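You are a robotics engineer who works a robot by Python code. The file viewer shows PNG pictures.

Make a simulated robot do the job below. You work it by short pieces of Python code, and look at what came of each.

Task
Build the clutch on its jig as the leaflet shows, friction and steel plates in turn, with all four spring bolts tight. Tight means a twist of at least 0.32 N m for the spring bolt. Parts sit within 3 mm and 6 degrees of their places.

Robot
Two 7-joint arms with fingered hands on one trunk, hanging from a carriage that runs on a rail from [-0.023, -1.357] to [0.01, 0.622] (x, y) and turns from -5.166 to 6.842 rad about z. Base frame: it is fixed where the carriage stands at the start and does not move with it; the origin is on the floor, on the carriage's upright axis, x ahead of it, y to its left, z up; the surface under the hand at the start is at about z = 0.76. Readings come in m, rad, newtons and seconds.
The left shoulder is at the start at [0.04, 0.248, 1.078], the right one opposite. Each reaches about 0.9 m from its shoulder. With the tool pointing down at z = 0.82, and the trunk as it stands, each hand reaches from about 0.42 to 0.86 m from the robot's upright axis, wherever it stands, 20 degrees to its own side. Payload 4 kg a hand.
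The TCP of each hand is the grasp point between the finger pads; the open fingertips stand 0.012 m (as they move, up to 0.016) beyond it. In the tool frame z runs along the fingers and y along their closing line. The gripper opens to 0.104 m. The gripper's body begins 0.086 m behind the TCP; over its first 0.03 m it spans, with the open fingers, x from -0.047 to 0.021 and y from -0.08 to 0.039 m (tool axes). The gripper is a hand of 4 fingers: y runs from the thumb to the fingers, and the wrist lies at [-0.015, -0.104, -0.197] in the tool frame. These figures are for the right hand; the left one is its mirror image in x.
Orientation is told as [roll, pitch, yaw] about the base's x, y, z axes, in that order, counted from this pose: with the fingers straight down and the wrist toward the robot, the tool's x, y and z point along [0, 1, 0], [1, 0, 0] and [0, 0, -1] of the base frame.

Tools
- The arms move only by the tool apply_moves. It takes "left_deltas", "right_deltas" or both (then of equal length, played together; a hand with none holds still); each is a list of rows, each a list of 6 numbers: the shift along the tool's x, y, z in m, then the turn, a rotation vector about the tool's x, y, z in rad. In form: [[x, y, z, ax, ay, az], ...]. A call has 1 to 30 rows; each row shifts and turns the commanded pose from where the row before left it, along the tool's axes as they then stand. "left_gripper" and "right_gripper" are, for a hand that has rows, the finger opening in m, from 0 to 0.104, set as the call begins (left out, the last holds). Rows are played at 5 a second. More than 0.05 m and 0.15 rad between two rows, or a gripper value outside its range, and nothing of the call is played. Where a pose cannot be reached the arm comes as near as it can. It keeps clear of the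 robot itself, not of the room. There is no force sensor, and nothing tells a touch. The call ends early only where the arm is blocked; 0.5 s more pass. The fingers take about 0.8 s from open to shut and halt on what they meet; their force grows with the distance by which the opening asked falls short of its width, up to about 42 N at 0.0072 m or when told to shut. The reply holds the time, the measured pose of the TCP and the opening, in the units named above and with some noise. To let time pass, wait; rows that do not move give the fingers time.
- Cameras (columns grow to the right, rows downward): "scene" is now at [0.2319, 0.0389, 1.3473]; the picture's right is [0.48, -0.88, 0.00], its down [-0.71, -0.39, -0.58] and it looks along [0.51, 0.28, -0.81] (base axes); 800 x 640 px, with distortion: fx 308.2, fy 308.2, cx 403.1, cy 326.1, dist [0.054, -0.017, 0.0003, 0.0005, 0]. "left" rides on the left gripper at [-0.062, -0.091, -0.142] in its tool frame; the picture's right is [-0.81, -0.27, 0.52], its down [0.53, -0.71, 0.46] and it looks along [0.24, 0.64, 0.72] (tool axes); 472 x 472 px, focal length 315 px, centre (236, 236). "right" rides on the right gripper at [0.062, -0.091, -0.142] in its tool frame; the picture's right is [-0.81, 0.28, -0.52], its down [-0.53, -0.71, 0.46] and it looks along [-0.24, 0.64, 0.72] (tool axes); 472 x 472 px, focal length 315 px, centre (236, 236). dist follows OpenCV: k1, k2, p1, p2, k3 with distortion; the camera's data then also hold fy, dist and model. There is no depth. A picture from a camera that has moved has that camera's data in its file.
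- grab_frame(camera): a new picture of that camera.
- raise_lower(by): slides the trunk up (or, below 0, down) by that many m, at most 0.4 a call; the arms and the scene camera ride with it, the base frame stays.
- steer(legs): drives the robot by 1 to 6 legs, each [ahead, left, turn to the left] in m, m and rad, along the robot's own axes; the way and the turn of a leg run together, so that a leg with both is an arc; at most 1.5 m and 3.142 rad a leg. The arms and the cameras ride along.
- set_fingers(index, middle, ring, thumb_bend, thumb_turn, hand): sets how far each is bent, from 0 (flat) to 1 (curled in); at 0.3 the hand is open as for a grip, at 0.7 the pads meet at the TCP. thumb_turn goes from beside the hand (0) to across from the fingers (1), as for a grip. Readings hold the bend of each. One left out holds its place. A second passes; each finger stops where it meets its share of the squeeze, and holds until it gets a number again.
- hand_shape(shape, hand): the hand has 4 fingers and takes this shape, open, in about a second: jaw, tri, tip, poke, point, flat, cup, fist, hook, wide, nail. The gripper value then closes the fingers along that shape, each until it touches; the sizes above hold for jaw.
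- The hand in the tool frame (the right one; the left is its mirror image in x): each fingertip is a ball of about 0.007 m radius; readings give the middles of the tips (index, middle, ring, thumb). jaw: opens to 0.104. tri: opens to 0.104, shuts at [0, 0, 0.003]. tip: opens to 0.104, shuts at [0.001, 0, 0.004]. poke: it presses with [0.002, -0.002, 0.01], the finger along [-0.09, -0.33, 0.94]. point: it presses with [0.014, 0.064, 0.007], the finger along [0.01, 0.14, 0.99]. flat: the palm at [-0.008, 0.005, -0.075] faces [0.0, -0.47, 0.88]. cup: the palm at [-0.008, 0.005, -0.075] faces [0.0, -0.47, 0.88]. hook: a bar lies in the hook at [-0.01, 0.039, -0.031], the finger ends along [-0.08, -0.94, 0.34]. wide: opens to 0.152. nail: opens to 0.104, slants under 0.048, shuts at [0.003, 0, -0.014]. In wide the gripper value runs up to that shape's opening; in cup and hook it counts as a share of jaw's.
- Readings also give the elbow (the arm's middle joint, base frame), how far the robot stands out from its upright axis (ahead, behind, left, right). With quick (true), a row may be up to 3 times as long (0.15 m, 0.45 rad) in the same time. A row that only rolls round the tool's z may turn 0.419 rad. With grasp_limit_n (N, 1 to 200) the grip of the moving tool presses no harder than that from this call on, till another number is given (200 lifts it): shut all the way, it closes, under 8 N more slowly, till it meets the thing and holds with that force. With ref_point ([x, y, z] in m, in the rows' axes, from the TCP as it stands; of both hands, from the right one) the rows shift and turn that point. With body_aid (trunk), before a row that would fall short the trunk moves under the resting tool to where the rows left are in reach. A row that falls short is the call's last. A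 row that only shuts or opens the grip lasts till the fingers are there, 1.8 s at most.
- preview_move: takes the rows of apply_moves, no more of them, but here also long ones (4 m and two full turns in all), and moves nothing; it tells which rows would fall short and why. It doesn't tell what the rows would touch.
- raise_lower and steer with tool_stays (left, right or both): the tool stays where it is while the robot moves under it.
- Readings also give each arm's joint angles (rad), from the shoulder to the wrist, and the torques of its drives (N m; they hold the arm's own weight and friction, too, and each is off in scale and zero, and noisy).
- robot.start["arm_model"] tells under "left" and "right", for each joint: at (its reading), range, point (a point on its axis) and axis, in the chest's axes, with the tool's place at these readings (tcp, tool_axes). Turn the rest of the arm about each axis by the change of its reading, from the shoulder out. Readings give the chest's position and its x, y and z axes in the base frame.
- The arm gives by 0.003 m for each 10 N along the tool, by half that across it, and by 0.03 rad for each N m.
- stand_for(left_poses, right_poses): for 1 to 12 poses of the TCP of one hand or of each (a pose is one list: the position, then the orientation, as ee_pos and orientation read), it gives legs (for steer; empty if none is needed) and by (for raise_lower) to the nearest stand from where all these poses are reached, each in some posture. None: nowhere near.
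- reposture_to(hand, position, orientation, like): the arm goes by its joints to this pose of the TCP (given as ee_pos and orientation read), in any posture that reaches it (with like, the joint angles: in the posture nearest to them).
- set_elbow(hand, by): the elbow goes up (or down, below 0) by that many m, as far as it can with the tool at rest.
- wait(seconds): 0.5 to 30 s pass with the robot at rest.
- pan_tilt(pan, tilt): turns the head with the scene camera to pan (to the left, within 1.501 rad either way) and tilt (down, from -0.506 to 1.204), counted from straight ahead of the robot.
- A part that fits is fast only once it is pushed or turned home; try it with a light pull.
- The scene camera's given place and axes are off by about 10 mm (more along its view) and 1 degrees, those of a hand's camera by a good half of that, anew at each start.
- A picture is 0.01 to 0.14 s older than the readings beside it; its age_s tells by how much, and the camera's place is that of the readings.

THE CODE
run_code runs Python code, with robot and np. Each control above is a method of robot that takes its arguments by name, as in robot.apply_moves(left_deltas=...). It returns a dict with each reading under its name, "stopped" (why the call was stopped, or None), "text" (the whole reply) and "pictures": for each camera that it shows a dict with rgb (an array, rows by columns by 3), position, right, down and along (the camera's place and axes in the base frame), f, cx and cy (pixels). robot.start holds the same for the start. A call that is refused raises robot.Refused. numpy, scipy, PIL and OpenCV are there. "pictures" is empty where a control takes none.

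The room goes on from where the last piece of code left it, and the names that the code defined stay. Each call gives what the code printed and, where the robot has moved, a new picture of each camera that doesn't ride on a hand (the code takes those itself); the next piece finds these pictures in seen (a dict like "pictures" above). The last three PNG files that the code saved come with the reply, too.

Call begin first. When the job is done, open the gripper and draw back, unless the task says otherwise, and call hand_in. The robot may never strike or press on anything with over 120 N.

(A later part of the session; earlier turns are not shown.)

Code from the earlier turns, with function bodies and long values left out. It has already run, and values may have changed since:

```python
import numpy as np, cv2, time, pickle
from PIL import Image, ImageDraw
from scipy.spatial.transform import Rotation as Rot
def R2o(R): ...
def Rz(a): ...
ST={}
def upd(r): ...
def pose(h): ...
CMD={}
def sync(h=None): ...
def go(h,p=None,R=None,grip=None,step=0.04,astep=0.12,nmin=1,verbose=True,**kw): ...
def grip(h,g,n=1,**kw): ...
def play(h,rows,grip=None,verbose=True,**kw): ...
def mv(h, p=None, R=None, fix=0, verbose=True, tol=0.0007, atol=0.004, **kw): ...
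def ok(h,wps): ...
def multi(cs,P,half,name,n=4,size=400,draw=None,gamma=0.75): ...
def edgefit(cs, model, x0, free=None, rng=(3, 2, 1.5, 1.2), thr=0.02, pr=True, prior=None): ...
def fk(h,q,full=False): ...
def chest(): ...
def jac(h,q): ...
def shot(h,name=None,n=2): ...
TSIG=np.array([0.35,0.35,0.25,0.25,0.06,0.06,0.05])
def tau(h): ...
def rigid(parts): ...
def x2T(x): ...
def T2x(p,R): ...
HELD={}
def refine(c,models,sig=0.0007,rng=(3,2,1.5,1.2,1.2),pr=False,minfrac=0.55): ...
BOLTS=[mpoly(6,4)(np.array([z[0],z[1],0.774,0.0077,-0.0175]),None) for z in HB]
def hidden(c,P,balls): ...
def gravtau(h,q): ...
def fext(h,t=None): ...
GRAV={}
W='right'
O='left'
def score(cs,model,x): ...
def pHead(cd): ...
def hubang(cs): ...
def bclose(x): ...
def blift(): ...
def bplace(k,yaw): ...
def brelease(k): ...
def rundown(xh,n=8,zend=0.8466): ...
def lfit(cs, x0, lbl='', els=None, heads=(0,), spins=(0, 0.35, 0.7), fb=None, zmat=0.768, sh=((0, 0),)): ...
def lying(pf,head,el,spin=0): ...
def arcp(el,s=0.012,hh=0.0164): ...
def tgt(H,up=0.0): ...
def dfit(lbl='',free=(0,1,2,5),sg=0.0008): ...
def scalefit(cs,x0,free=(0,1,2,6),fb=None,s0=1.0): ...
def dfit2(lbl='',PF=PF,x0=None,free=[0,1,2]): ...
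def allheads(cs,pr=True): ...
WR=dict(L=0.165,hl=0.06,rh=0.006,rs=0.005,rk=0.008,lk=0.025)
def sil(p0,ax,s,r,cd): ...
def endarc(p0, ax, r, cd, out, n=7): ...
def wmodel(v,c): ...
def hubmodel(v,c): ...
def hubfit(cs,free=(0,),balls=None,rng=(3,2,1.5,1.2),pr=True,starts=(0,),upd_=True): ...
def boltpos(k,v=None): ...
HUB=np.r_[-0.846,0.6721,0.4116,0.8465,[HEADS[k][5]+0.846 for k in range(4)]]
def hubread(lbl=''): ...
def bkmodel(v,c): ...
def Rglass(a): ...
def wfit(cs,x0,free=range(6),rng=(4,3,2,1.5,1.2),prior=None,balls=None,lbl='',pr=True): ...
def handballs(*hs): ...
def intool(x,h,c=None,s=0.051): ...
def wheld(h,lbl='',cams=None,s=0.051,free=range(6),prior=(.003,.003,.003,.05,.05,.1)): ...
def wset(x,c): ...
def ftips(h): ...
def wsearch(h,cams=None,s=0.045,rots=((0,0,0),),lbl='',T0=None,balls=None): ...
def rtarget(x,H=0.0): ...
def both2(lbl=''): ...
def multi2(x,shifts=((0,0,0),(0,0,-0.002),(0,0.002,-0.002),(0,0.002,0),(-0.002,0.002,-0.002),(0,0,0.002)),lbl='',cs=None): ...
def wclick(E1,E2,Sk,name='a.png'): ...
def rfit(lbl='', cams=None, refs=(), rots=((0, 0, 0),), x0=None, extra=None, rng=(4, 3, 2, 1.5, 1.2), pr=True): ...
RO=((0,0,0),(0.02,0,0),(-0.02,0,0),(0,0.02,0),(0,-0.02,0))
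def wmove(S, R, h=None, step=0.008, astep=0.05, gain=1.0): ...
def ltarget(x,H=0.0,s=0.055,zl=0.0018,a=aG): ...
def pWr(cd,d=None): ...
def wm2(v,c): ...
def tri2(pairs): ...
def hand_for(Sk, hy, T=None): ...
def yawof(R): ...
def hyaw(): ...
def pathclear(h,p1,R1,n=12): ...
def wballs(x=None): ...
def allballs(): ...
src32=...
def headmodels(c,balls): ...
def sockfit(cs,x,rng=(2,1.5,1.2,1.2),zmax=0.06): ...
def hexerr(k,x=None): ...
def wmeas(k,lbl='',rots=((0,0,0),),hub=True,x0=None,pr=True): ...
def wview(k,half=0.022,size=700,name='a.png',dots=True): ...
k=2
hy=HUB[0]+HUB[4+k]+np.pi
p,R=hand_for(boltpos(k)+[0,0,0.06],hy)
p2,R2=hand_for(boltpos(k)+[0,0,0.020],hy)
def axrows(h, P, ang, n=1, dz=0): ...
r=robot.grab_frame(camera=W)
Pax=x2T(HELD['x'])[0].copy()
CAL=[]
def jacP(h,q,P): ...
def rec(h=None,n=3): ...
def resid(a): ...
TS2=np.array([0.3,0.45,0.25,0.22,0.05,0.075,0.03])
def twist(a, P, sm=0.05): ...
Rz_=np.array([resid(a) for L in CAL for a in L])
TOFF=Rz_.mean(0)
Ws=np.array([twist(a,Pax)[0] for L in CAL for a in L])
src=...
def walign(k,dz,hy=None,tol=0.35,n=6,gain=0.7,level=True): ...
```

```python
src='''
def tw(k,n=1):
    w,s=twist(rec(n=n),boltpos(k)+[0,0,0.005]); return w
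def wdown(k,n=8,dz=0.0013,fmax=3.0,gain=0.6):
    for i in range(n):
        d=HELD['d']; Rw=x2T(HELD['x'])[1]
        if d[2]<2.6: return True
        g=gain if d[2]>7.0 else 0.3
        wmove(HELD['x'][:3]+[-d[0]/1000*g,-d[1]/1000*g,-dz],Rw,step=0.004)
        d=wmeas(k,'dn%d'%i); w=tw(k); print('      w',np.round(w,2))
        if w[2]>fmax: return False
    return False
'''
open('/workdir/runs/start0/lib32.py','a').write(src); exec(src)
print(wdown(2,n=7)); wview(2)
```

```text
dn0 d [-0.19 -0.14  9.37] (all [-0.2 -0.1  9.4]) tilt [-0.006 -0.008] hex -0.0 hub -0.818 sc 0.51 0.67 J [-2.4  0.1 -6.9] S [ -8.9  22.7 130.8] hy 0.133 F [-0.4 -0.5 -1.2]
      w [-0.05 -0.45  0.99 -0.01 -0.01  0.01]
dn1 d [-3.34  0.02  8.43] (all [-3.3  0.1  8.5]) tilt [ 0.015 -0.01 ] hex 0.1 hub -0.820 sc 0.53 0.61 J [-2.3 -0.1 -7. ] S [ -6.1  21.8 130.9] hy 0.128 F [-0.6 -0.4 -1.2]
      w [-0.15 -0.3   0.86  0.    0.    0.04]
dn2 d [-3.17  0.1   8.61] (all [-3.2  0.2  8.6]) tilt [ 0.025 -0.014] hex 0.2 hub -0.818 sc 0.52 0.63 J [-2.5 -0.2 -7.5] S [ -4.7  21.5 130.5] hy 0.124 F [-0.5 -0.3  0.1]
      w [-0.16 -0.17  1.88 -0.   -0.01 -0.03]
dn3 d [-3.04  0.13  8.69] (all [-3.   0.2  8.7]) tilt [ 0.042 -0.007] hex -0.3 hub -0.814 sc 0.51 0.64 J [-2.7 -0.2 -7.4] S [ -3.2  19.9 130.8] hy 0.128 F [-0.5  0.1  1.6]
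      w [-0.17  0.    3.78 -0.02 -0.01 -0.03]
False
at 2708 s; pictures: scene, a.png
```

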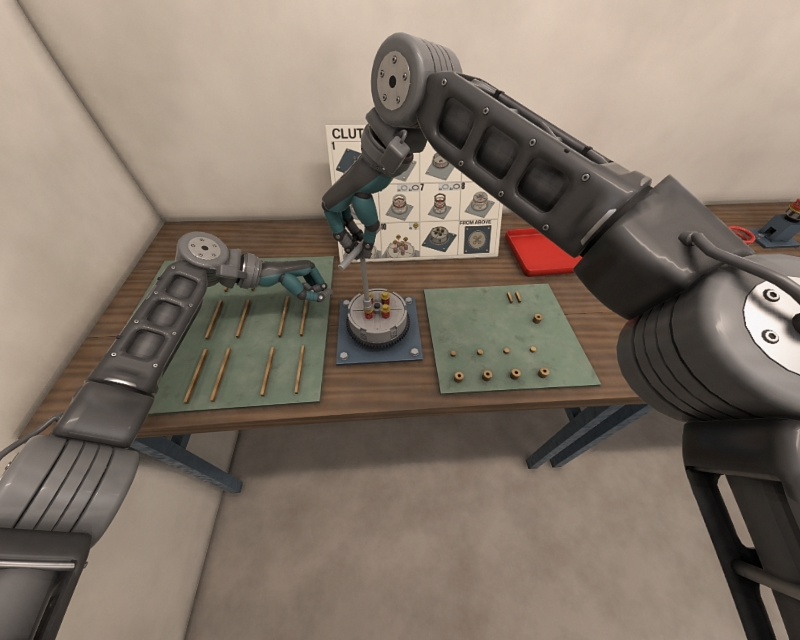

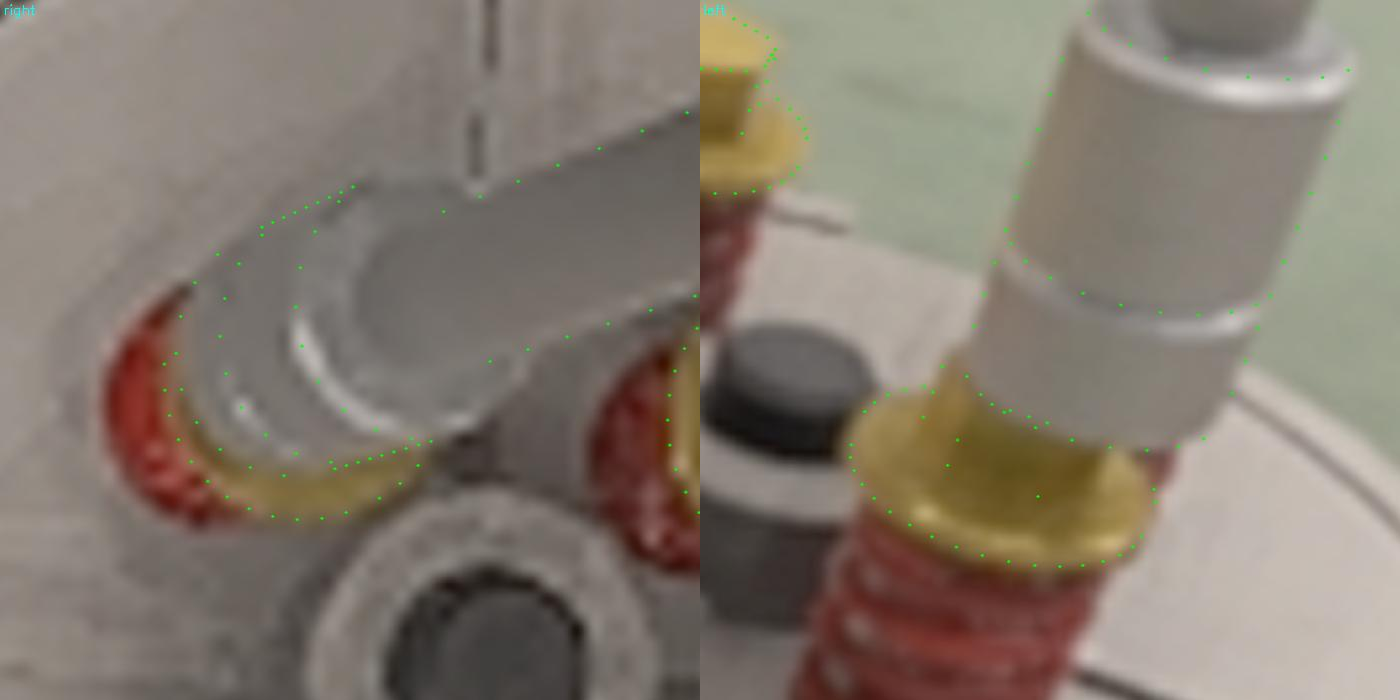

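```python
Rw=x2T(HELD['x'])[1]; wmove(HELD['x'][:3]+[0,0,0.005],Rw,step=0.003)
print(walign(2,0.0100,tol=0.3,n=8)); print(ftips(W)); wview(2)
```

```text
al0 d [-1.52  1.35 12.04] (all [-1.5  1.4 12.1]) tilt [ 0.021 -0.013] hex 0.3 hub -0.821 sc 0.52 0.65 J [-2.5 -0.1 -7.2] S [ -5.1  21.9 130.8] hy 0.124 F [-0.3 -0.2 -1.9]
al1 d [-0.45 -0.53 10.27] (all [-0.4 -0.5 10.3]) tilt [0.007 0.006] hex 0.3 hub -0.818 sc 0.54 0.69 J [-2.5 -0.1 -7.4] S [ -5.   21.6 130.6] hy 0.120 F [-0.1 -0.1 -1.3]
al2 d [-0.09 -0.66 10.09] (all [-0.1 -0.6 10.1]) tilt [0.006 0.006] hex 0.3 hub -0.816 sc 0.55 0.72 J [-2.5 -0.1 -7.6] S [ -5.3  21.7 130.4] hy 0.119 F [-0.1 -0.2 -1.6]
al3 d [ 2.07 -1.01  9.08] (all [ 2.1 -1.   9.1]) tilt [-0.012  0.016] hex -0.1 hub -0.816 sc 0.53 0.66 J [-2.3 -0.1 -7.4] S [ -7.9  21.5 130.5] hy 0.132 F [-0.6 -0.2 -1.2]
al4 d [ 0.38  0.12 10.52] (all [ 0.4  0.1 10.5]) tilt [-0.01   0.023] hex 0.3 hub -0.817 sc 0.55 0.70 J [-2.4  0.6 -6.9] S [ -8.1  21.3 131.1] hy 0.126 F [-0.7 -0.1 -2.2]
al5 d [0.57 0.01 9.65] (all [0.6 0.  9.7]) tilt [ 0.001 -0.003] hex -0.4 hub -0.818 sc 0.52 0.67 J [-2.3  0.3 -7.3] S [ -8.1  21.2 130.8] hy 0.128 F [-0.1 -0.3 -1.9]
al6 d [ 0.31 -0.69  9.97] (all [ 0.3 -0.7 10. ]) tilt [ 0.001 -0.001] hex -0.3 hub -0.819 sc 0.54 0.70 J [-2.4  0.5 -7. ] S [ -8.2  21.2 131. ] hy 0.127 F [-0.3 -0.3 -2.2]
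al7 d [-1.11  0.36 10.71] (all [-1.1  0.4 10.7]) tilt [ 0.009 -0.003] hex 0.0 hub -0.819 sc 0.53 0.66 J [-2.4  0.3 -7. ] S [ -7.1  20.8 131.1] hy 0.122 F [ 0.2  0.2 -2.3]
False
[[6.6, 5.4, 3.7], [-10.5, 6.6, 3.3], [-26.5, 3.6, -0.4], [-0.3, -6.7, 2.5]]
at 2713 s; pictures: scene, a.png
```

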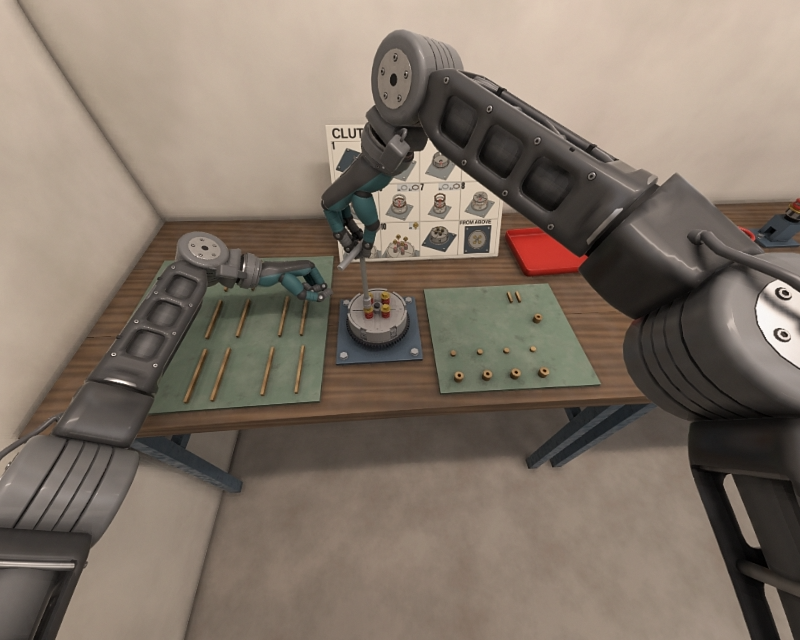

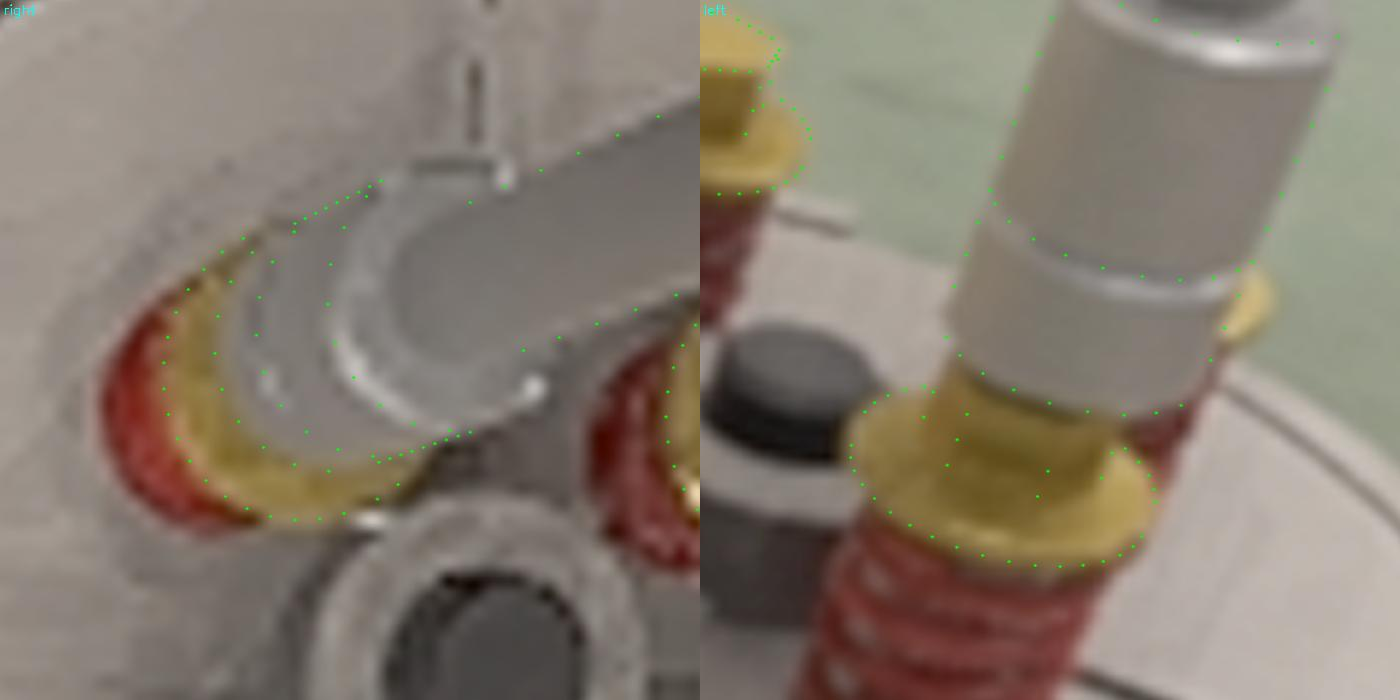

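```python
Rw=x2T(HELD['x'])[1]; wmove(HELD['x'][:3]+[0,0,0.005],Rw,step=0.003)
for i in range(10):
    if i<4: play(W,[[0.]*6]*3,verbose=False)
    else: wmove(HELD['x'][:3]+np.array([(-1)**i*0.0005,0.0,(-1)**(i//2)*0.001]),x2T(HELD['x'])[1])
    wmeas(2,'j%d'%i,hub=False); print('     ',ST['right_bend'],ftips(W))
```

```text
j0 d [-3.64 -0.4  14.94] (all [-3.6 -0.4 14.9]) tilt [ 0.021 -0.003] hex 0.0 hub -0.819 sc 0.51 0.63 J [-2.3 -0.4 -6.9] S [ -5.4  19.3 131.4] hy 0.120 F [-0.3 -0.2 -1.8]
      [0.7, 0.7, 0.71, 0.69, 1.0] [[6.6, 5.4, 3.7], [-10.6, 6.6, 3.9], [-26.5, 3.6, -0.4], [-0.5, -9.1, 1.7]]
j1 d [-3.66 -0.42 14.88] (all [-3.7 -0.4 14.9]) tilt [ 0.021 -0.003] hex -0.0 hub -0.819 sc 0.52 0.63 J [-2.3 -0.5 -6.8] S [ -5.4  19.3 131.4] hy 0.121 F [-0.1 -0.2 -1.7]
      [0.7, 0.7, 0.71, 0.69, 1.0] [[6.6, 5.4, 3.7], [-10.6, 6.6, 3.9], [-26.5, 3.6, -0.4], [-0.5, -9.1, 1.7]]
j2 d [-3.67 -0.48 14.88] (all [-3.7 -0.4 14.9]) tilt [ 0.022 -0.002] hex 0.1 hub -0.819 sc 0.51 0.61 J [-2.3 -0.4 -6.8] S [ -5.4  19.3 131.5] hy 0.120 F [-0.1 -0.3 -1.7]
      [0.7, 0.7, 0.71, 0.69, 1.0] [[6.6, 5.4, 3.7], [-10.6, 6.6, 3.9], [-26.5, 3.6, -0.4], [-0.5, -9.1, 1.7]]
j3 d [-3.64 -0.4  14.91] (all [-3.7 -0.3 14.9]) tilt [ 0.021 -0.003] hex -0.0 hub -0.819 sc 0.51 0.62 J [-2.3 -0.5 -6.9] S [ -5.4  19.3 131.4] hy 0.121 F [-0.2 -0.4 -1.8]
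      [0.7, 0.7, 0.71, 0.69, 1.0] [[6.6, 5.4, 3.7], [-10.6, 6.6, 3.9], [-26.5, 3.6, -0.4], [-0.5, -9.1, 1.7]]
j4 d [-2.86 -1.96 15.34] (all [-2.8 -1.9 15.4]) tilt [ 0.022 -0.001] hex -0.1 hub -0.819 sc 0.46 0.55 J [-2.3 -0.3 -6.8] S [ -5.4  19.1 131.5] hy 0.121 F [ 0.1  0.1 -2.5]
      [0.7, 0.7, 0.71, 0.69, 1.0] [[6.6, 5.4, 3.7], [-10.6, 6.6, 3.9], [-26.5, 3.6, -0.4], [-0.5, -9.1, 1.7]]
j5 d [-2.96 -1.08 16.57] (all [-2.9 -1.  16.5]) tilt [ 0.022 -0.002] hex 0.1 hub -0.819 sc 0.52 0.63 J [-2.3 -0.3 -6.9] S [ -5.4  19.3 131.4] hy 0.117 F [ 0.2  0.1 -2.2]
      [0.7, 0.7, 0.71, 0.69, 1.0] [[6.6, 5.4, 3.7], [-10.6, 6.6, 3.9], [-26.5, 3.6, -0.4], [-0.5, -9.1, 1.7]]
j6 d [-2.9  -1.53 16.37] (all [-2.9 -1.5 16.4]) tilt [ 0.021 -0.001] hex -0.1 hub -0.819 sc 0.47 0.56 J [-2.3 -0.4 -6.7] S [ -5.5  19.2 131.6] hy 0.122 F [-0.1 -0.  -2. ]
      [0.7, 0.7, 0.71, 0.69, 1.0] [[6.6, 5.4, 3.7], [-10.6, 6.6, 3.9], [-26.5, 3.6, -0.4], [0.6, -7.9, 3.0]]
j7 d [-1.02 -1.61 15.02] (all [-1.  -1.6 15. ]) tilt [0.007 0.002] hex -1.2 hub -0.819 sc 0.52 0.67 J [-2.2 -0.1 -7.2] S [ -7.4  19.8 131. ] hy 0.144 F [-0.5 -0.2 -1.9]
      [0.7, 0.7, 0.71, 0.7, 1.0] [[6.0, 7.6, 4.1], [-10.6, 6.6, 3.9], [-27.3, 3.5, -1.9], [0.1, -7.4, 3.5]]
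j8 d [-0.88 -1.61 15.  ] (all [-0.9 -1.6 15. ]) tilt [0.007 0.002] hex -1.2 hub -0.819 sc 0.52 0.68 J [-2.2 -0.2 -7.3] S [ -7.4  19.8 130.9] hy 0.142 F [-0.1 -0.2 -2. ]
      [0.7, 0.7, 0.71, 0.7, 1.0] [[6.0, 7.6, 4.1], [-10.6, 6.6, 3.9], [-27.3, 3.5, -1.9], [0.1, -7.4, 3.5]]
j9 d [-1.11 -1.85 17.09] (all [-1.1 -1.8 17.1]) tilt [ 0.006 -0.   ] hex -1.4 hub -0.819 sc 0.50 0.61 J [-2.1 -0.3 -7.2] S [ -7.3  19.9 130.9] hy 0.146 F [-0.  -0.1 -2.1]
      [0.7, 0.7, 0.71, 0.7, 1.0] [[6.0, 7.6, 4.1], [-10.6, 6.6, 3.9], [-27.3, 3.5, -1.9], [0.1, -7.4, 3.5]]
at 2719 s; pictures: scene
```

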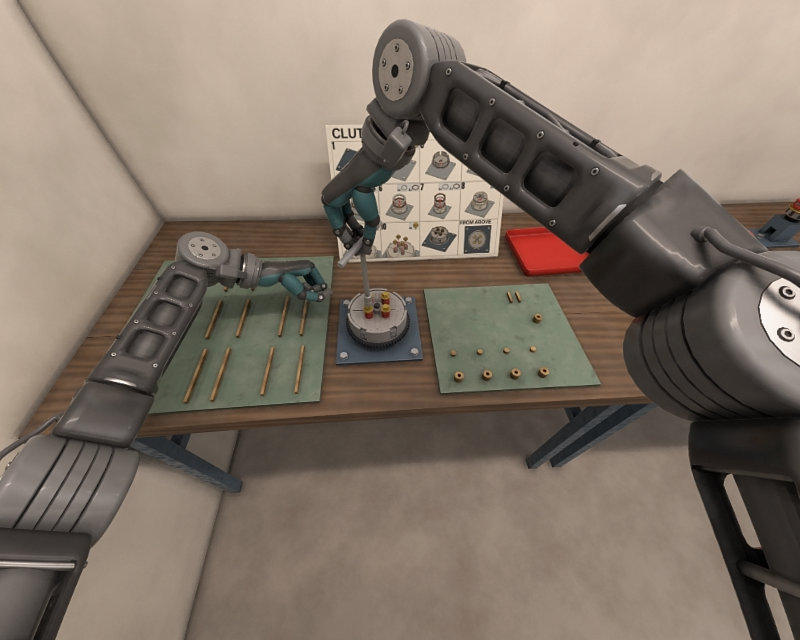

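```python
src='''
TAPS=[]
def wtap(k,n=24,tol=0.5,zair=10.4,zdown=7.3,bias=(0,0),gain=0.7):
    b=np.array(bias,float); d=wmeas(k,'t',pr=False); down=False
    for i in range(n):
        Rw=x2T(HELD['x'])[1]; e=b-d[:2]; w=tw(k); he=hexerr(k)
        print('%2d'%i,'d',np.round(d,2),'tilt',np.round(Rw[:2,2],3),'hex %.1f'%np.degrees(he),'hub %.3f sc %.2f'%(HUB[0],HELD['sc']),'Fz %.1f'%w[2],'<- down' if down else '')
        if down: TAPS.append((k,d.copy(),he,w[2]))
        if HELD['sc']<0.35: print('poor fit'); return False
        if d[2]<7.3 and np.hypot(*d[:2])<1.5: return True
        down=False
        if d[2]<9.2 and w[2]>1.3: mvv=[0,0,zair-d[2]+0.3*w[2]]; Rn=Rw
        elif np.hypot(*e)<tol and abs(he)<0.03 and d[2]<zair+1.2: mvv=[*(e*0.5),zdown-d[2]]; Rn=Rw; down=True
        else:
            Rn=Rz(yawof(Rw)-he) if (abs(he)>=0.025 or np.hypot(*Rw[:2,2])>=0.03) else Rw
            mvv=[*(e*(gain if np.hypot(*e)<1.5 else 0.9)),(zair-d[2])*0.8]
        wmove(HELD['x'][:3]+np.array(mvv)/1000,Rn,step=0.004); d=wmeas(k,pr=False)
    return False
'''
open('/workdir/runs/start0/lib32.py','a').write(src); exec(src)
print(wtap(2)); wview(2)
```

```text
0 d [-1.1  -1.85 17.08] tilt [ 0.006 -0.   ] hex -1.4 hub -0.820 sc 0.50 Fz -0.5 
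 1 d [-0.32  0.13 12.36] tilt [0.008 0.005] hex -1.0 hub -0.819 sc 0.53 Fz 0.2 
 2 d [-0.44 -0.58 11.13] tilt [0.005 0.002] hex -1.4 hub -0.818 sc 0.54 Fz 0.5 
 3 d [ 0.18  0.51 10.67] tilt [0.01  0.002] hex -1.0 hub -0.816 sc 0.53 Fz 0.3 
 4 d [-1.65  0.99 10.35] tilt [ 0.018 -0.01 ] hex -1.3 hub -0.820 sc 0.53 Fz 0.7 
 5 d [-0.42  0.47 10.71] tilt [ 0.018 -0.01 ] hex -1.3 hub -0.816 sc 0.54 Fz 0.4 
 6 d [-1.04 -0.2   9.73] tilt [ 0.018 -0.011] hex -1.3 hub -0.817 sc 0.52 Fz 0.5 
 7 d [-0.01  0.61  9.02] tilt [ 0.017 -0.009] hex -0.9 hub -0.818 sc 0.53 Fz -0.0 
 8 d [ 0.3   0.03 10.86] tilt [ 0.017 -0.011] hex -1.1 hub -0.819 sc 0.52 Fz -0.2 
 9 d [0.4  0.15 8.21] tilt [ 0.016 -0.008] hex -1.3 hub -0.820 sc 0.51 Fz 0.1 <- down
10 d [ 1.91 -0.14  8.28] tilt [ 0.007 -0.003] hex -1.1 hub -0.819 sc 0.51 Fz 3.1 <- down
11 d [ 2.29 -0.27  9.53] tilt [ 0.007 -0.005] hex -0.9 hub -0.818 sc 0.53 Fz -0.2 
12 d [ 0.4  -1.27  9.93] tilt [ 0.007 -0.004] hex -0.8 hub -0.819 sc 0.53 Fz 0.6 
13 d [ 0.32  0.62 10.36] tilt [ 0.007 -0.004] hex -1.0 hub -0.818 sc 0.53 Fz -0.1 
14 d [ 0.25  0.56 10.37] tilt [ 0.008 -0.003] hex -1.1 hub -0.818 sc 0.55 Fz -0.0 
15 d [-0.71 -0.37 10.33] tilt [ 0.007 -0.004] hex -1.3 hub -0.819 sc 0.53 Fz -0.5 
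16 d [-0.72  0.73  9.91] tilt [ 0.007 -0.006] hex -1.3 hub -0.819 sc 0.54 Fz 0.6 
17 d [-0.65  0.67  9.92] tilt [ 0.006 -0.005] hex -1.5 hub -0.819 sc 0.54 Fz -1.2 
18 d [ 0.18  0.57 11.11] tilt [-0.001 -0.004] hex 0.2 hub -0.817 sc 0.56 Fz 0.7 
19 d [ 0.27  0.52 11.12] tilt [-0.002 -0.004] hex 0.3 hub -0.820 sc 0.56 Fz -0.4 
20 d [ 0.13  0.46 10.09] tilt [-0.002 -0.004] hex 0.4 hub -0.819 sc 0.51 Fz 1.0 
21 d [ 0.2  -0.42  6.97] tilt [-0.003 -0.007] hex -0.1 hub -0.815 sc 0.52 Fz 0.3 <- down
True
at 2730 s; pictures: scene, a.png
```

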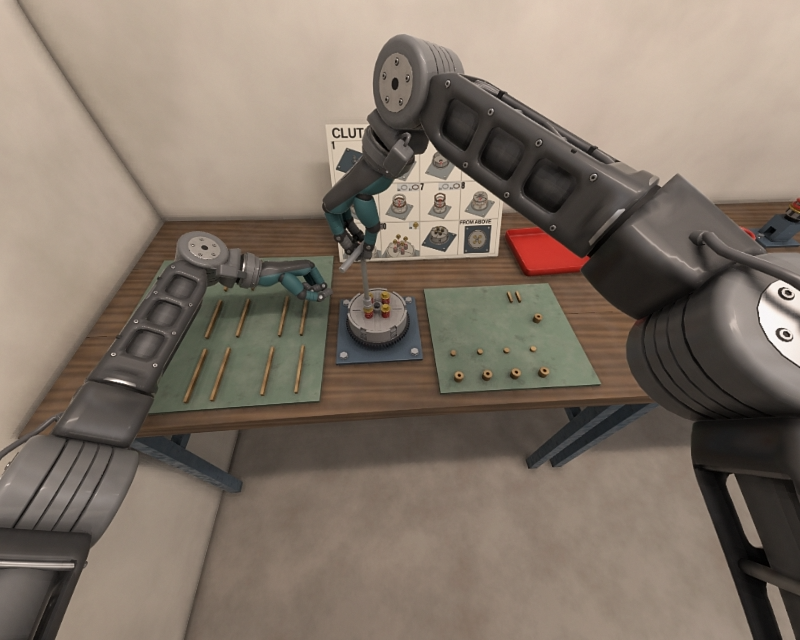

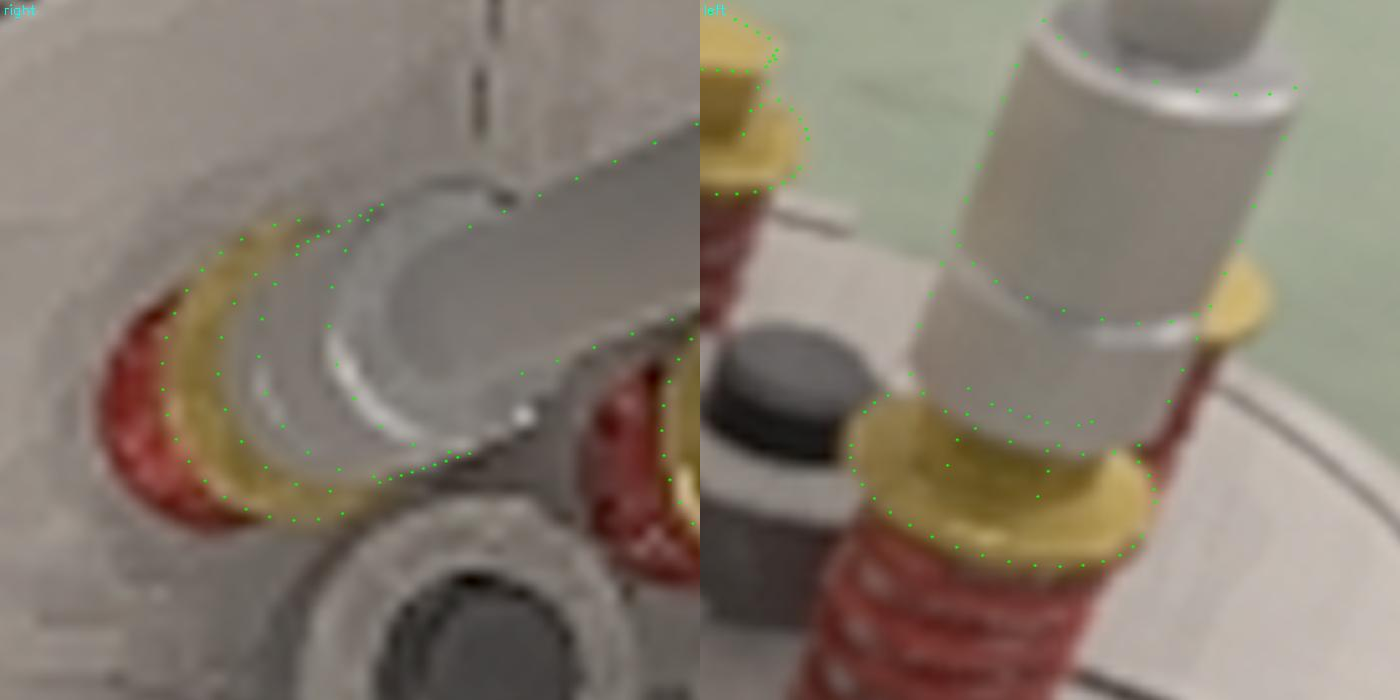

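```python
print(wdown(2,n=6,dz=0.0016,gain=0.2)); wview(2,dots=False)
```

```text
dn0 d [ 0.12 -0.42  5.55] (all [ 0.1 -0.4  5.6]) tilt [ 0.002 -0.007] hex 0.2 hub -0.818 sc 0.53 0.66 J [-2.5  0.5 -7.4] S [ -6.8  21.4 130.7] hy 0.144 F [-0.9 -0.2 -1.7]
      w [-0.32 -0.16  0.3  -0.    0.    0.05]
dn1 d [ 0.11 -0.12  3.77] (all [ 0.1 -0.1  3.8]) tilt [-0.    -0.003] hex 0.1 hub -0.818 sc 0.54 0.67 J [-2.4  0.1 -7.7] S [ -7.   20.9 130.4] hy 0.146 F [-0.8 -0.4 -1.4]
      w [-0.29 -0.22  0.42 -0.   -0.01  0.01]
dn2 d [ 0.2  -0.34  3.07] (all [ 0.2 -0.3  3.1]) tilt [ 0.006 -0.008] hex -0.2 hub -0.816 sc 0.54 0.70 J [-2.4  0.1 -7.7] S [ -6.1  21.3 130.3] hy 0.148 F [-0.2  0.3 -1.8]
      w [-0.01  0.11  0.25 -0.03 -0.02 -0.06]
dn3 d [ 0.23 -0.43  1.85] (all [ 0.2 -0.4  1.8]) tilt [-0.001  0.001] hex 0.1 hub -0.816 sc 0.51 0.62 J [-2.4  0.5 -7.4] S [ -7.4  20.8 130.7] hy 0.145 F [-0.4 -0.3 -0.6]
      w [-0.04 -0.25  1.41 -0.    0.    0.02]
True
at 2733 s; pictures: scene, a.png
```

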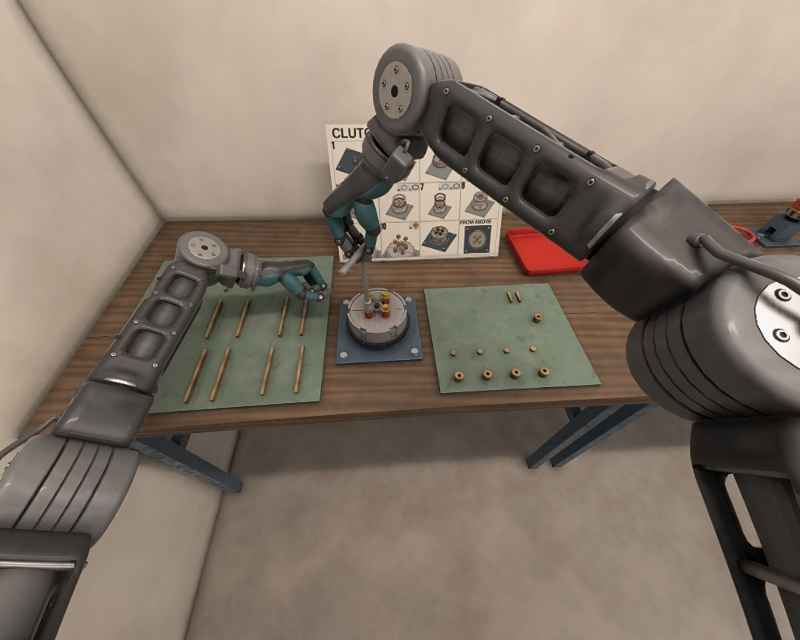

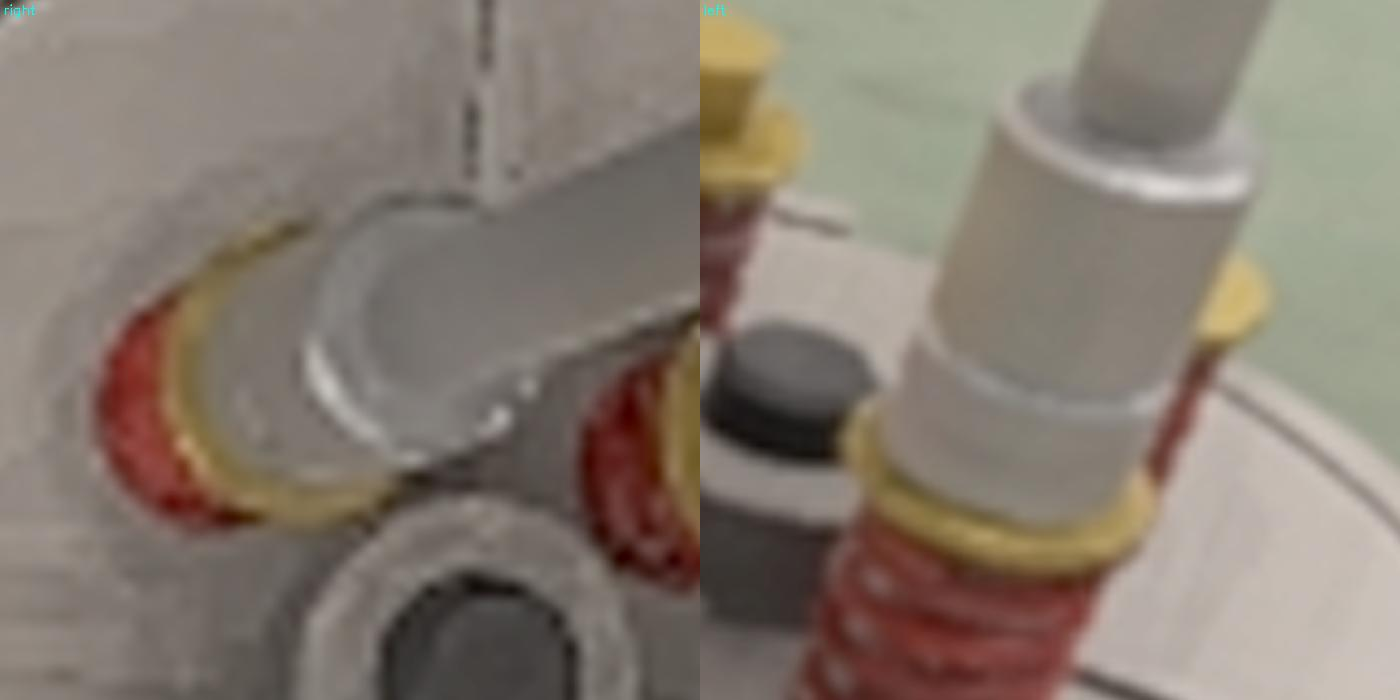

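```python
src='''
TL=[]
def wlog(k,lbl='',n=2,rots=((0,0,0),)):
    d=wmeas(k,pr=False,rots=rots); w=tw(k,n=n); p,R=HELD['T']; Rw=x2T(HELD['x'])[1]; J=(p+R[:,2]*WR['L'])*1000
    e=dict(k=k,M=w[5],w=w,hub=HUB[0],hy=yawof(Rw),th=yawof(R),d=d.copy()); TL.append(e)
    print(lbl,'M %.2f'%w[5],'F',np.round(w[:3],1),'hub %.3f'%HUB[0],'handle-hub %.1f deg'%np.degrees(yawof(Rw)-HUB[0]),'in tool %.3f'%yawof(R),'J',np.round(J,1),'d',np.round(d,1),'tilt',np.round(Rw[:2,2],3),'sc %.2f'%HELD['sc'],np.round(np.array(ST['right_fingertips'])[:,1]*1000,1),np.round(ST['right_bend'][:4],2))
    return e
def wturn(k,da,fz=2.0,last=None,**kw):
    # turn the hand about the shaft, keeping the shaft upright and a light push on it
    c=[c for c in HELD['cs'] if c['cam']==W][0]; pt,Rt=c['tool']; p,R=x2T(HELD['x']); J=p+R[:,2]*WR['L']
    sh=np.r_[-(J-p)[:2]*0.6,0]
    if np.hypot(*sh[:2])<0.0007: sh[:2]=0
    if last is not None: sh[2]=np.clip((last['w'][2]-fz)*0.00025,-0.0006,0.0015)-(0.0008 if last['d'][2]>2.8 else 0)
    Q=Rz(da); p0,Ra=CMD[W]; Jc=J+(p0-pt)*[1,1,0]*0
    go(W,Jc+Q@(p0-Jc)+sh,Q@Ra,astep=0.04,verbose=False,**kw)
'''
open('/workdir/runs/start0/lib32.py','a').write(src); exec(src)
print(CMD[W][0]-HELD['cs'][0]['tool'][0])
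e=wlog(2,'s0')
for i in range(8):
    wturn(2,-0.06,last=e); e=wlog(2,'s%d'%(i+1))
    if e['M']>0.6 or abs(e['th']-0.14)>0.3 or HELD['sc']<0.35: break
Image.fromarray(np.hstack([c['rgb'] for c in HELD['cs']])).save('b.png')
```

```text
[ 0.001  -0.0007 -0.0007]
s0 M 0.01 F [ 0.  -0.2  1.2] hub -0.816 handle-hub 196.6 deg in tool 0.144 J [-2.4  0.5 -7.5] d [ 0.3 -0.4  1.8] tilt [-0.001  0.001] sc 0.51 [ 5.6  7.3  2.6 -6.3] [0.7  0.7  0.71 0.69]
s1 M -0.01 F [0.4 0.1 2.9] hub -0.816 handle-hub 193.6 deg in tool 0.141 J [-2.  -0.2 -8. ] d [ 0.1 -0.2  1.9] tilt [-0.006 -0.006] sc 0.50 [ 5.6  7.3  2.6 -6.3] [0.7  0.7  0.71 0.69]
s2 M 0.03 F [ 0.2 -0.1  2.2] hub -0.822 handle-hub 193.2 deg in tool 0.091 J [-2.1 -0.  -7.6] d [ 0.1 -0.2  2. ] tilt [-0.006 -0.004] sc 0.52 [ 5.6  7.3  4.7 -6.3] [0.7  0.7  0.71 0.69]
s3 M 0.01 F [0.2 0.2 3.1] hub -0.825 handle-hub 193.0 deg in tool 0.042 J [-2.2 -0.3 -7.8] d [-0.1 -0.3  2. ] tilt [-0.001 -0.009] sc 0.52 [ 5.6  7.3  4.3 -8.3] [0.71 0.7  0.71 0.69]
s4 M -0.00 F [0.1 0.3 1.7] hub -0.834 handle-hub 192.2 deg in tool 0.006 J [-2.5 -0.3 -7.7] d [-0.  0.  2.] tilt [-0.001 -0.011] sc 0.50 [ 5.6  7.3  4.6 -8.3] [0.71 0.7  0.71 0.69]
s5 M 0.05 F [-0.1  0.3  1.9] hub -0.842 handle-hub 191.9 deg in tool -0.038 J [-2.6  0.  -7.8] d [-0.1 -0.5  1.9] tilt [ 0.004 -0.003] sc 0.49 [ 5.   7.3  4.6 -8.3] [0.71 0.7  0.71 0.69]
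s6 M 0.07 F [-0.1  0.2  2. ] hub -0.845 handle-hub 191.3 deg in tool -0.086 J [-2.7 -0.3 -8. ] d [-0.2 -0.7  1.8] tilt [ 0.007 -0.003] sc 0.46 [ 5.   7.3  4.6 -8.3] [0.71 0.7  0.71 0.69]
s7 M 0.07 F [-0.   0.5  1.9] hub -0.854 handle-hub 185.8 deg in tool -0.040 J [-2.3 -0.5 -7.7] d [ 0.1 -0.6  1.9] tilt [ 0.002 -0.   ] sc 0.44 [ 4.9  7.3  5.8 -7.7] [0.7 0.7 0.7 0.7]
s8 M 0.08 F [-0.2  0.7  2.1] hub -0.857 handle-hub 183.4 deg in tool -0.052 J [-2.5 -0.8 -7.8] d [-0.1 -0.4  1.9] tilt [ 0.    -0.007] sc 0.44 [ 4.9  7.3  5.8 -7.7] [0.71 0.7  0.7  0.7 ]
at 2742 s; pictures: scene, b.png
```

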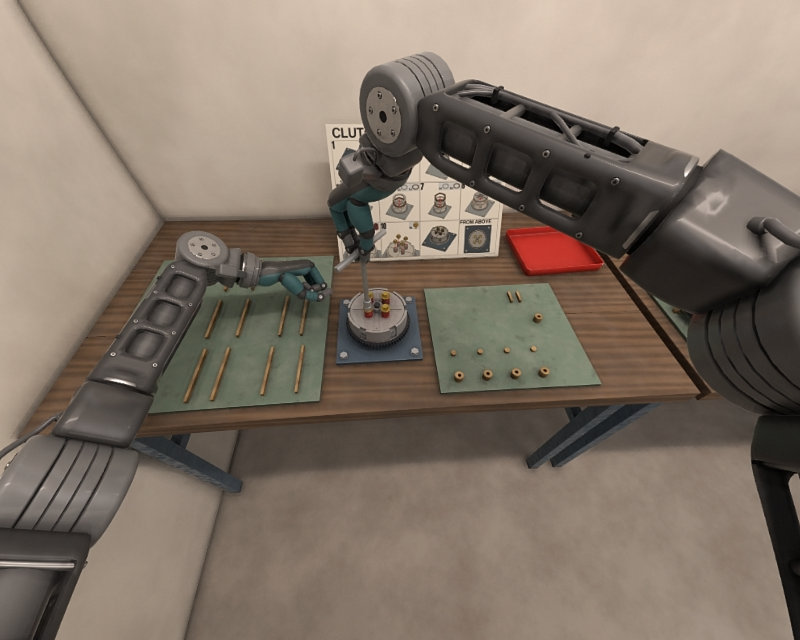

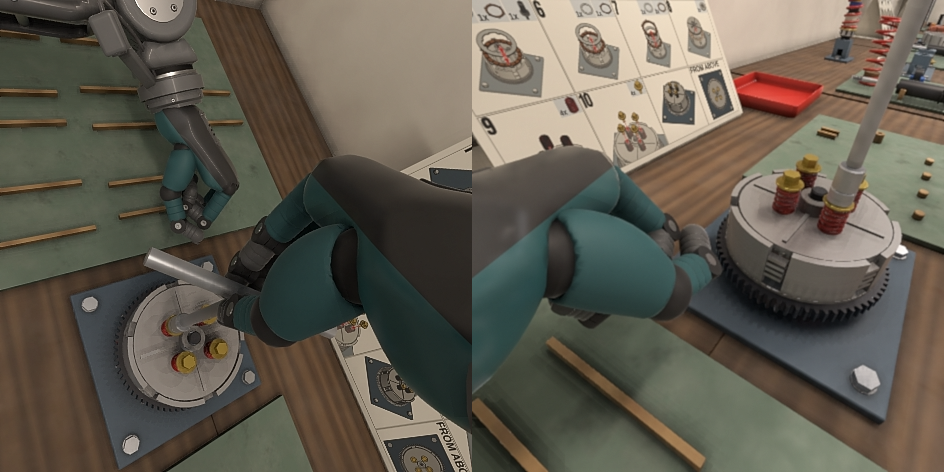

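```python
for i in range(6):
    wturn(2,-0.06,last=e); e=wlog(2,'s%d'%(i+9))
    if e['M']>0.6 or abs(e['th']+0.05)>0.2 or HELD['sc']<0.3: break
Image.fromarray(np.hstack([c['rgb'] for c in HELD['cs']])).save('b.png'); print(R2o(pose(W)[1]))
```

```text
s9 M 0.17 F [0.  0.8 1.9] hub -0.859 handle-hub 181.9 deg in tool -0.085 J [-2.6 -0.5 -7.6] d [-0.3 -0.2  2. ] tilt [-0.    -0.005] sc 0.42 [ 5.3  7.3  7.2 -7.7] [0.71 0.7  0.7  0.7 ]
s10 M 0.19 F [-0.4  1.   0.5] hub -0.857 handle-hub 178.7 deg in tool -0.094 J [-2.8 -0.2 -6.8] d [-0.1 -0.2  0.4] tilt [ 0.001 -0.004] sc 0.43 [ 5.6  7.3  7.2 -7.7] [0.71 0.7  0.7  0.7 ]
s11 M 0.18 F [-0.7  0.7  1.3] hub -0.856 handle-hub 175.9 deg in tool -0.100 J [-3.   0.1 -7.6] d [-0.1 -0.1  0.5] tilt [ 0.007 -0.004] sc 0.44 [ 3.5  6.9  9.3 -7.1] [0.71 0.7  0.68 0.69]
s12 M 0.12 F [-0.4  0.6  1.6] hub -0.862 handle-hub 172.9 deg in tool -0.105 J [-2.5  0.6 -7.4] d [-0.1 -0.3  0.5] tilt [0.002 0.   ] sc 0.45 [ 3.5  6.9  9.8 -6.5] [0.71 0.7  0.68 0.69]
s13 M 0.19 F [-0.6  1.2 -2.6] hub -0.859 handle-hub 171.8 deg in tool -0.152 J [-2.9  0.6 -8.1] d [-0.1 -0.2  0.6] tilt [ 0.004 -0.007] sc 0.42 [ 4.5  6.9 11.2 -8.3] [0.71 0.7  0.67 0.69]
s14 M 0.28 F [-0.9  1.5 -1. ] hub -0.856 handle-hub 168.2 deg in tool -0.155 J [-3.1 -0.  -8.2] d [-0.  -0.2  0.4] tilt [ 0.008 -0.014] sc 0.45 [ 3.5  6.9 11.1 -8.3] [0.71 0.7  0.66 0.68]
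[0.035 0.144 0.356]
at 2749 s; pictures: scene, b.png
```

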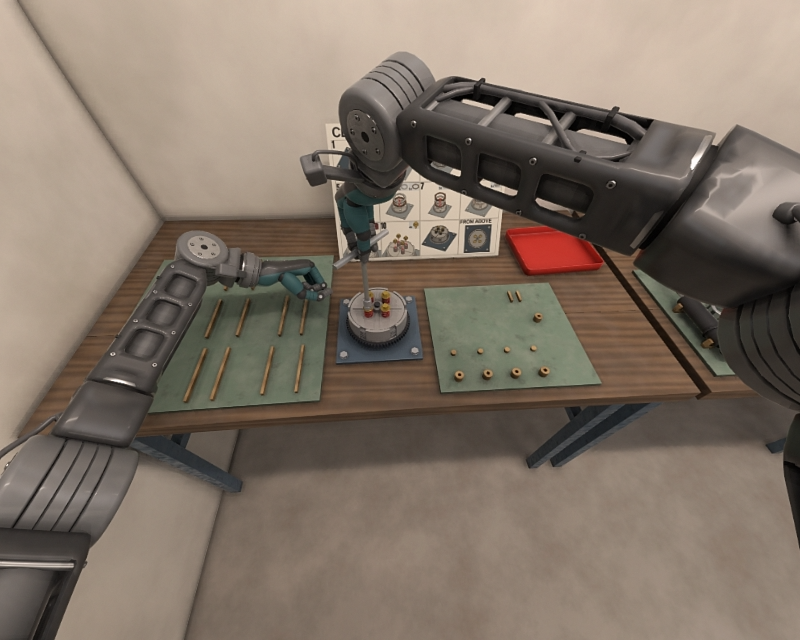

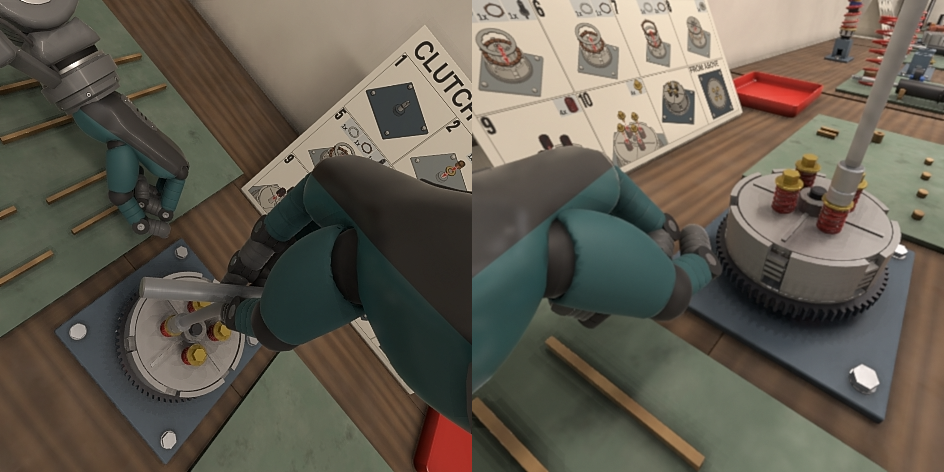

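```python
p0,Ra=pose(W); Pb=boltpos(2)
for da in (-0.4,-0.8,-1.2):
    Q=Rz(da); print(da,end=' '); pathclear(W,Pb+Q@(p0-Pb),Q@Ra,n=5)
grip(W,0.0,n=2,grasp_limit_n=18,verbose=False); e=wlog(2,'g18',rots=RO)
for i in range(6):
    wturn(2,-0.06,last=e); e=wlog(2,'s%d'%(i+15))
    if e['M']>0.6 or abs(e['th']+0.05)>0.25 or HELD['sc']<0.3: break
Image.fromarray(np.hstack([c['rgb'] for c in HELD['cs']])).save('b.png'); print(R2o(pose(W)[1])); wview(2)
```

```text
-0.4 right ikerr 0.000 zmin 0.954 (end 0.954) clear 0.105 (end 0.112) margin 0.48
-0.8 right ikerr 0.000 zmin 0.954 (end 0.954) clear 0.105 (end 0.121) margin 0.38
-1.2 right ikerr 0.000 zmin 0.954 (end 0.954) clear 0.105 (end 0.120) margin 0.25
g18 M 0.33 F [-0.8  1.1 -1.1] hub -0.857 handle-hub 168.4 deg in tool -0.156 J [ -3.2   0.6 -10. ] d [-0.2  0.1  2.1] tilt [ 0.015 -0.015] sc 0.45 [ 3.5  8.2 10.6 -7.9] [0.71 0.7  0.67 0.69]
s15 M 0.25 F [-0.2  1.   1.2] hub -0.861 handle-hub 164.5 deg in tool -0.148 J [-3.9  1.1 -8.8] d [-0.1 -0.3  0.3] tilt [ 0.007 -0.009] sc 0.45 [ 2.7  8.  12.3 -4.5] [0.72 0.7  0.66 0.69]
s16 M 0.30 F [-0.3 -0.1  3.9] hub -0.855 handle-hub 162.1 deg in tool -0.166 J [-3.3  2.3 -9.3] d [-0.1 -0.2  0.5] tilt [0.01  0.004] sc 0.44 [ 0.5  8.  13.5 -4.8] [0.72 0.7  0.65 0.69]
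s17 M 0.38 F [ 0.  -0.7  2.1] hub -0.860 handle-hub 159.9 deg in tool -0.184 J [-2.3  2.4 -9. ] d [-0.1 -0.4  0.4] tilt [0.005 0.01 ] sc 0.41 [ 0.5  8.  14.  -6.3] [0.72 0.7  0.65 0.7 ]
s18 M 0.38 F [ 0.8 -0.5 -0.9] hub -0.866 handle-hub 158.3 deg in tool -0.207 J [-4.1  2.6 -8.8] d [-0.4  0.3  0.2] tilt [ 0.003 -0.013] sc 0.40 [ 0.4  7.6 14.  -6. ] [0.72 0.69 0.64 0.69]
s19 M 0.49 F [ 0.8 -1.1  0.4] hub -0.860 handle-hub 156.6 deg in tool -0.244 J [-3.   2.3 -8.9] d [-0.1 -0.2  0.2] tilt [0.001 0.002] sc 0.39 [ 0.4  7.6 15.5 -6. ] [0.72 0.7  0.64 0.69]
s20 M 0.53 F [ 0.2 -1.2  1.2] hub -0.858 handle-hub 152.7 deg in tool -0.237 J [-4.3  2.1 -9.4] d [-0.4  1.5  0.5] tilt [ 0.009 -0.02 ] sc 0.40 [ 0.4  7.6 15.5 -6. ] [0.72 0.7  0.64 0.69]
[ 0.022  0.14  -0.001]
at 2757 s; pictures: scene, b.png, a.png
```

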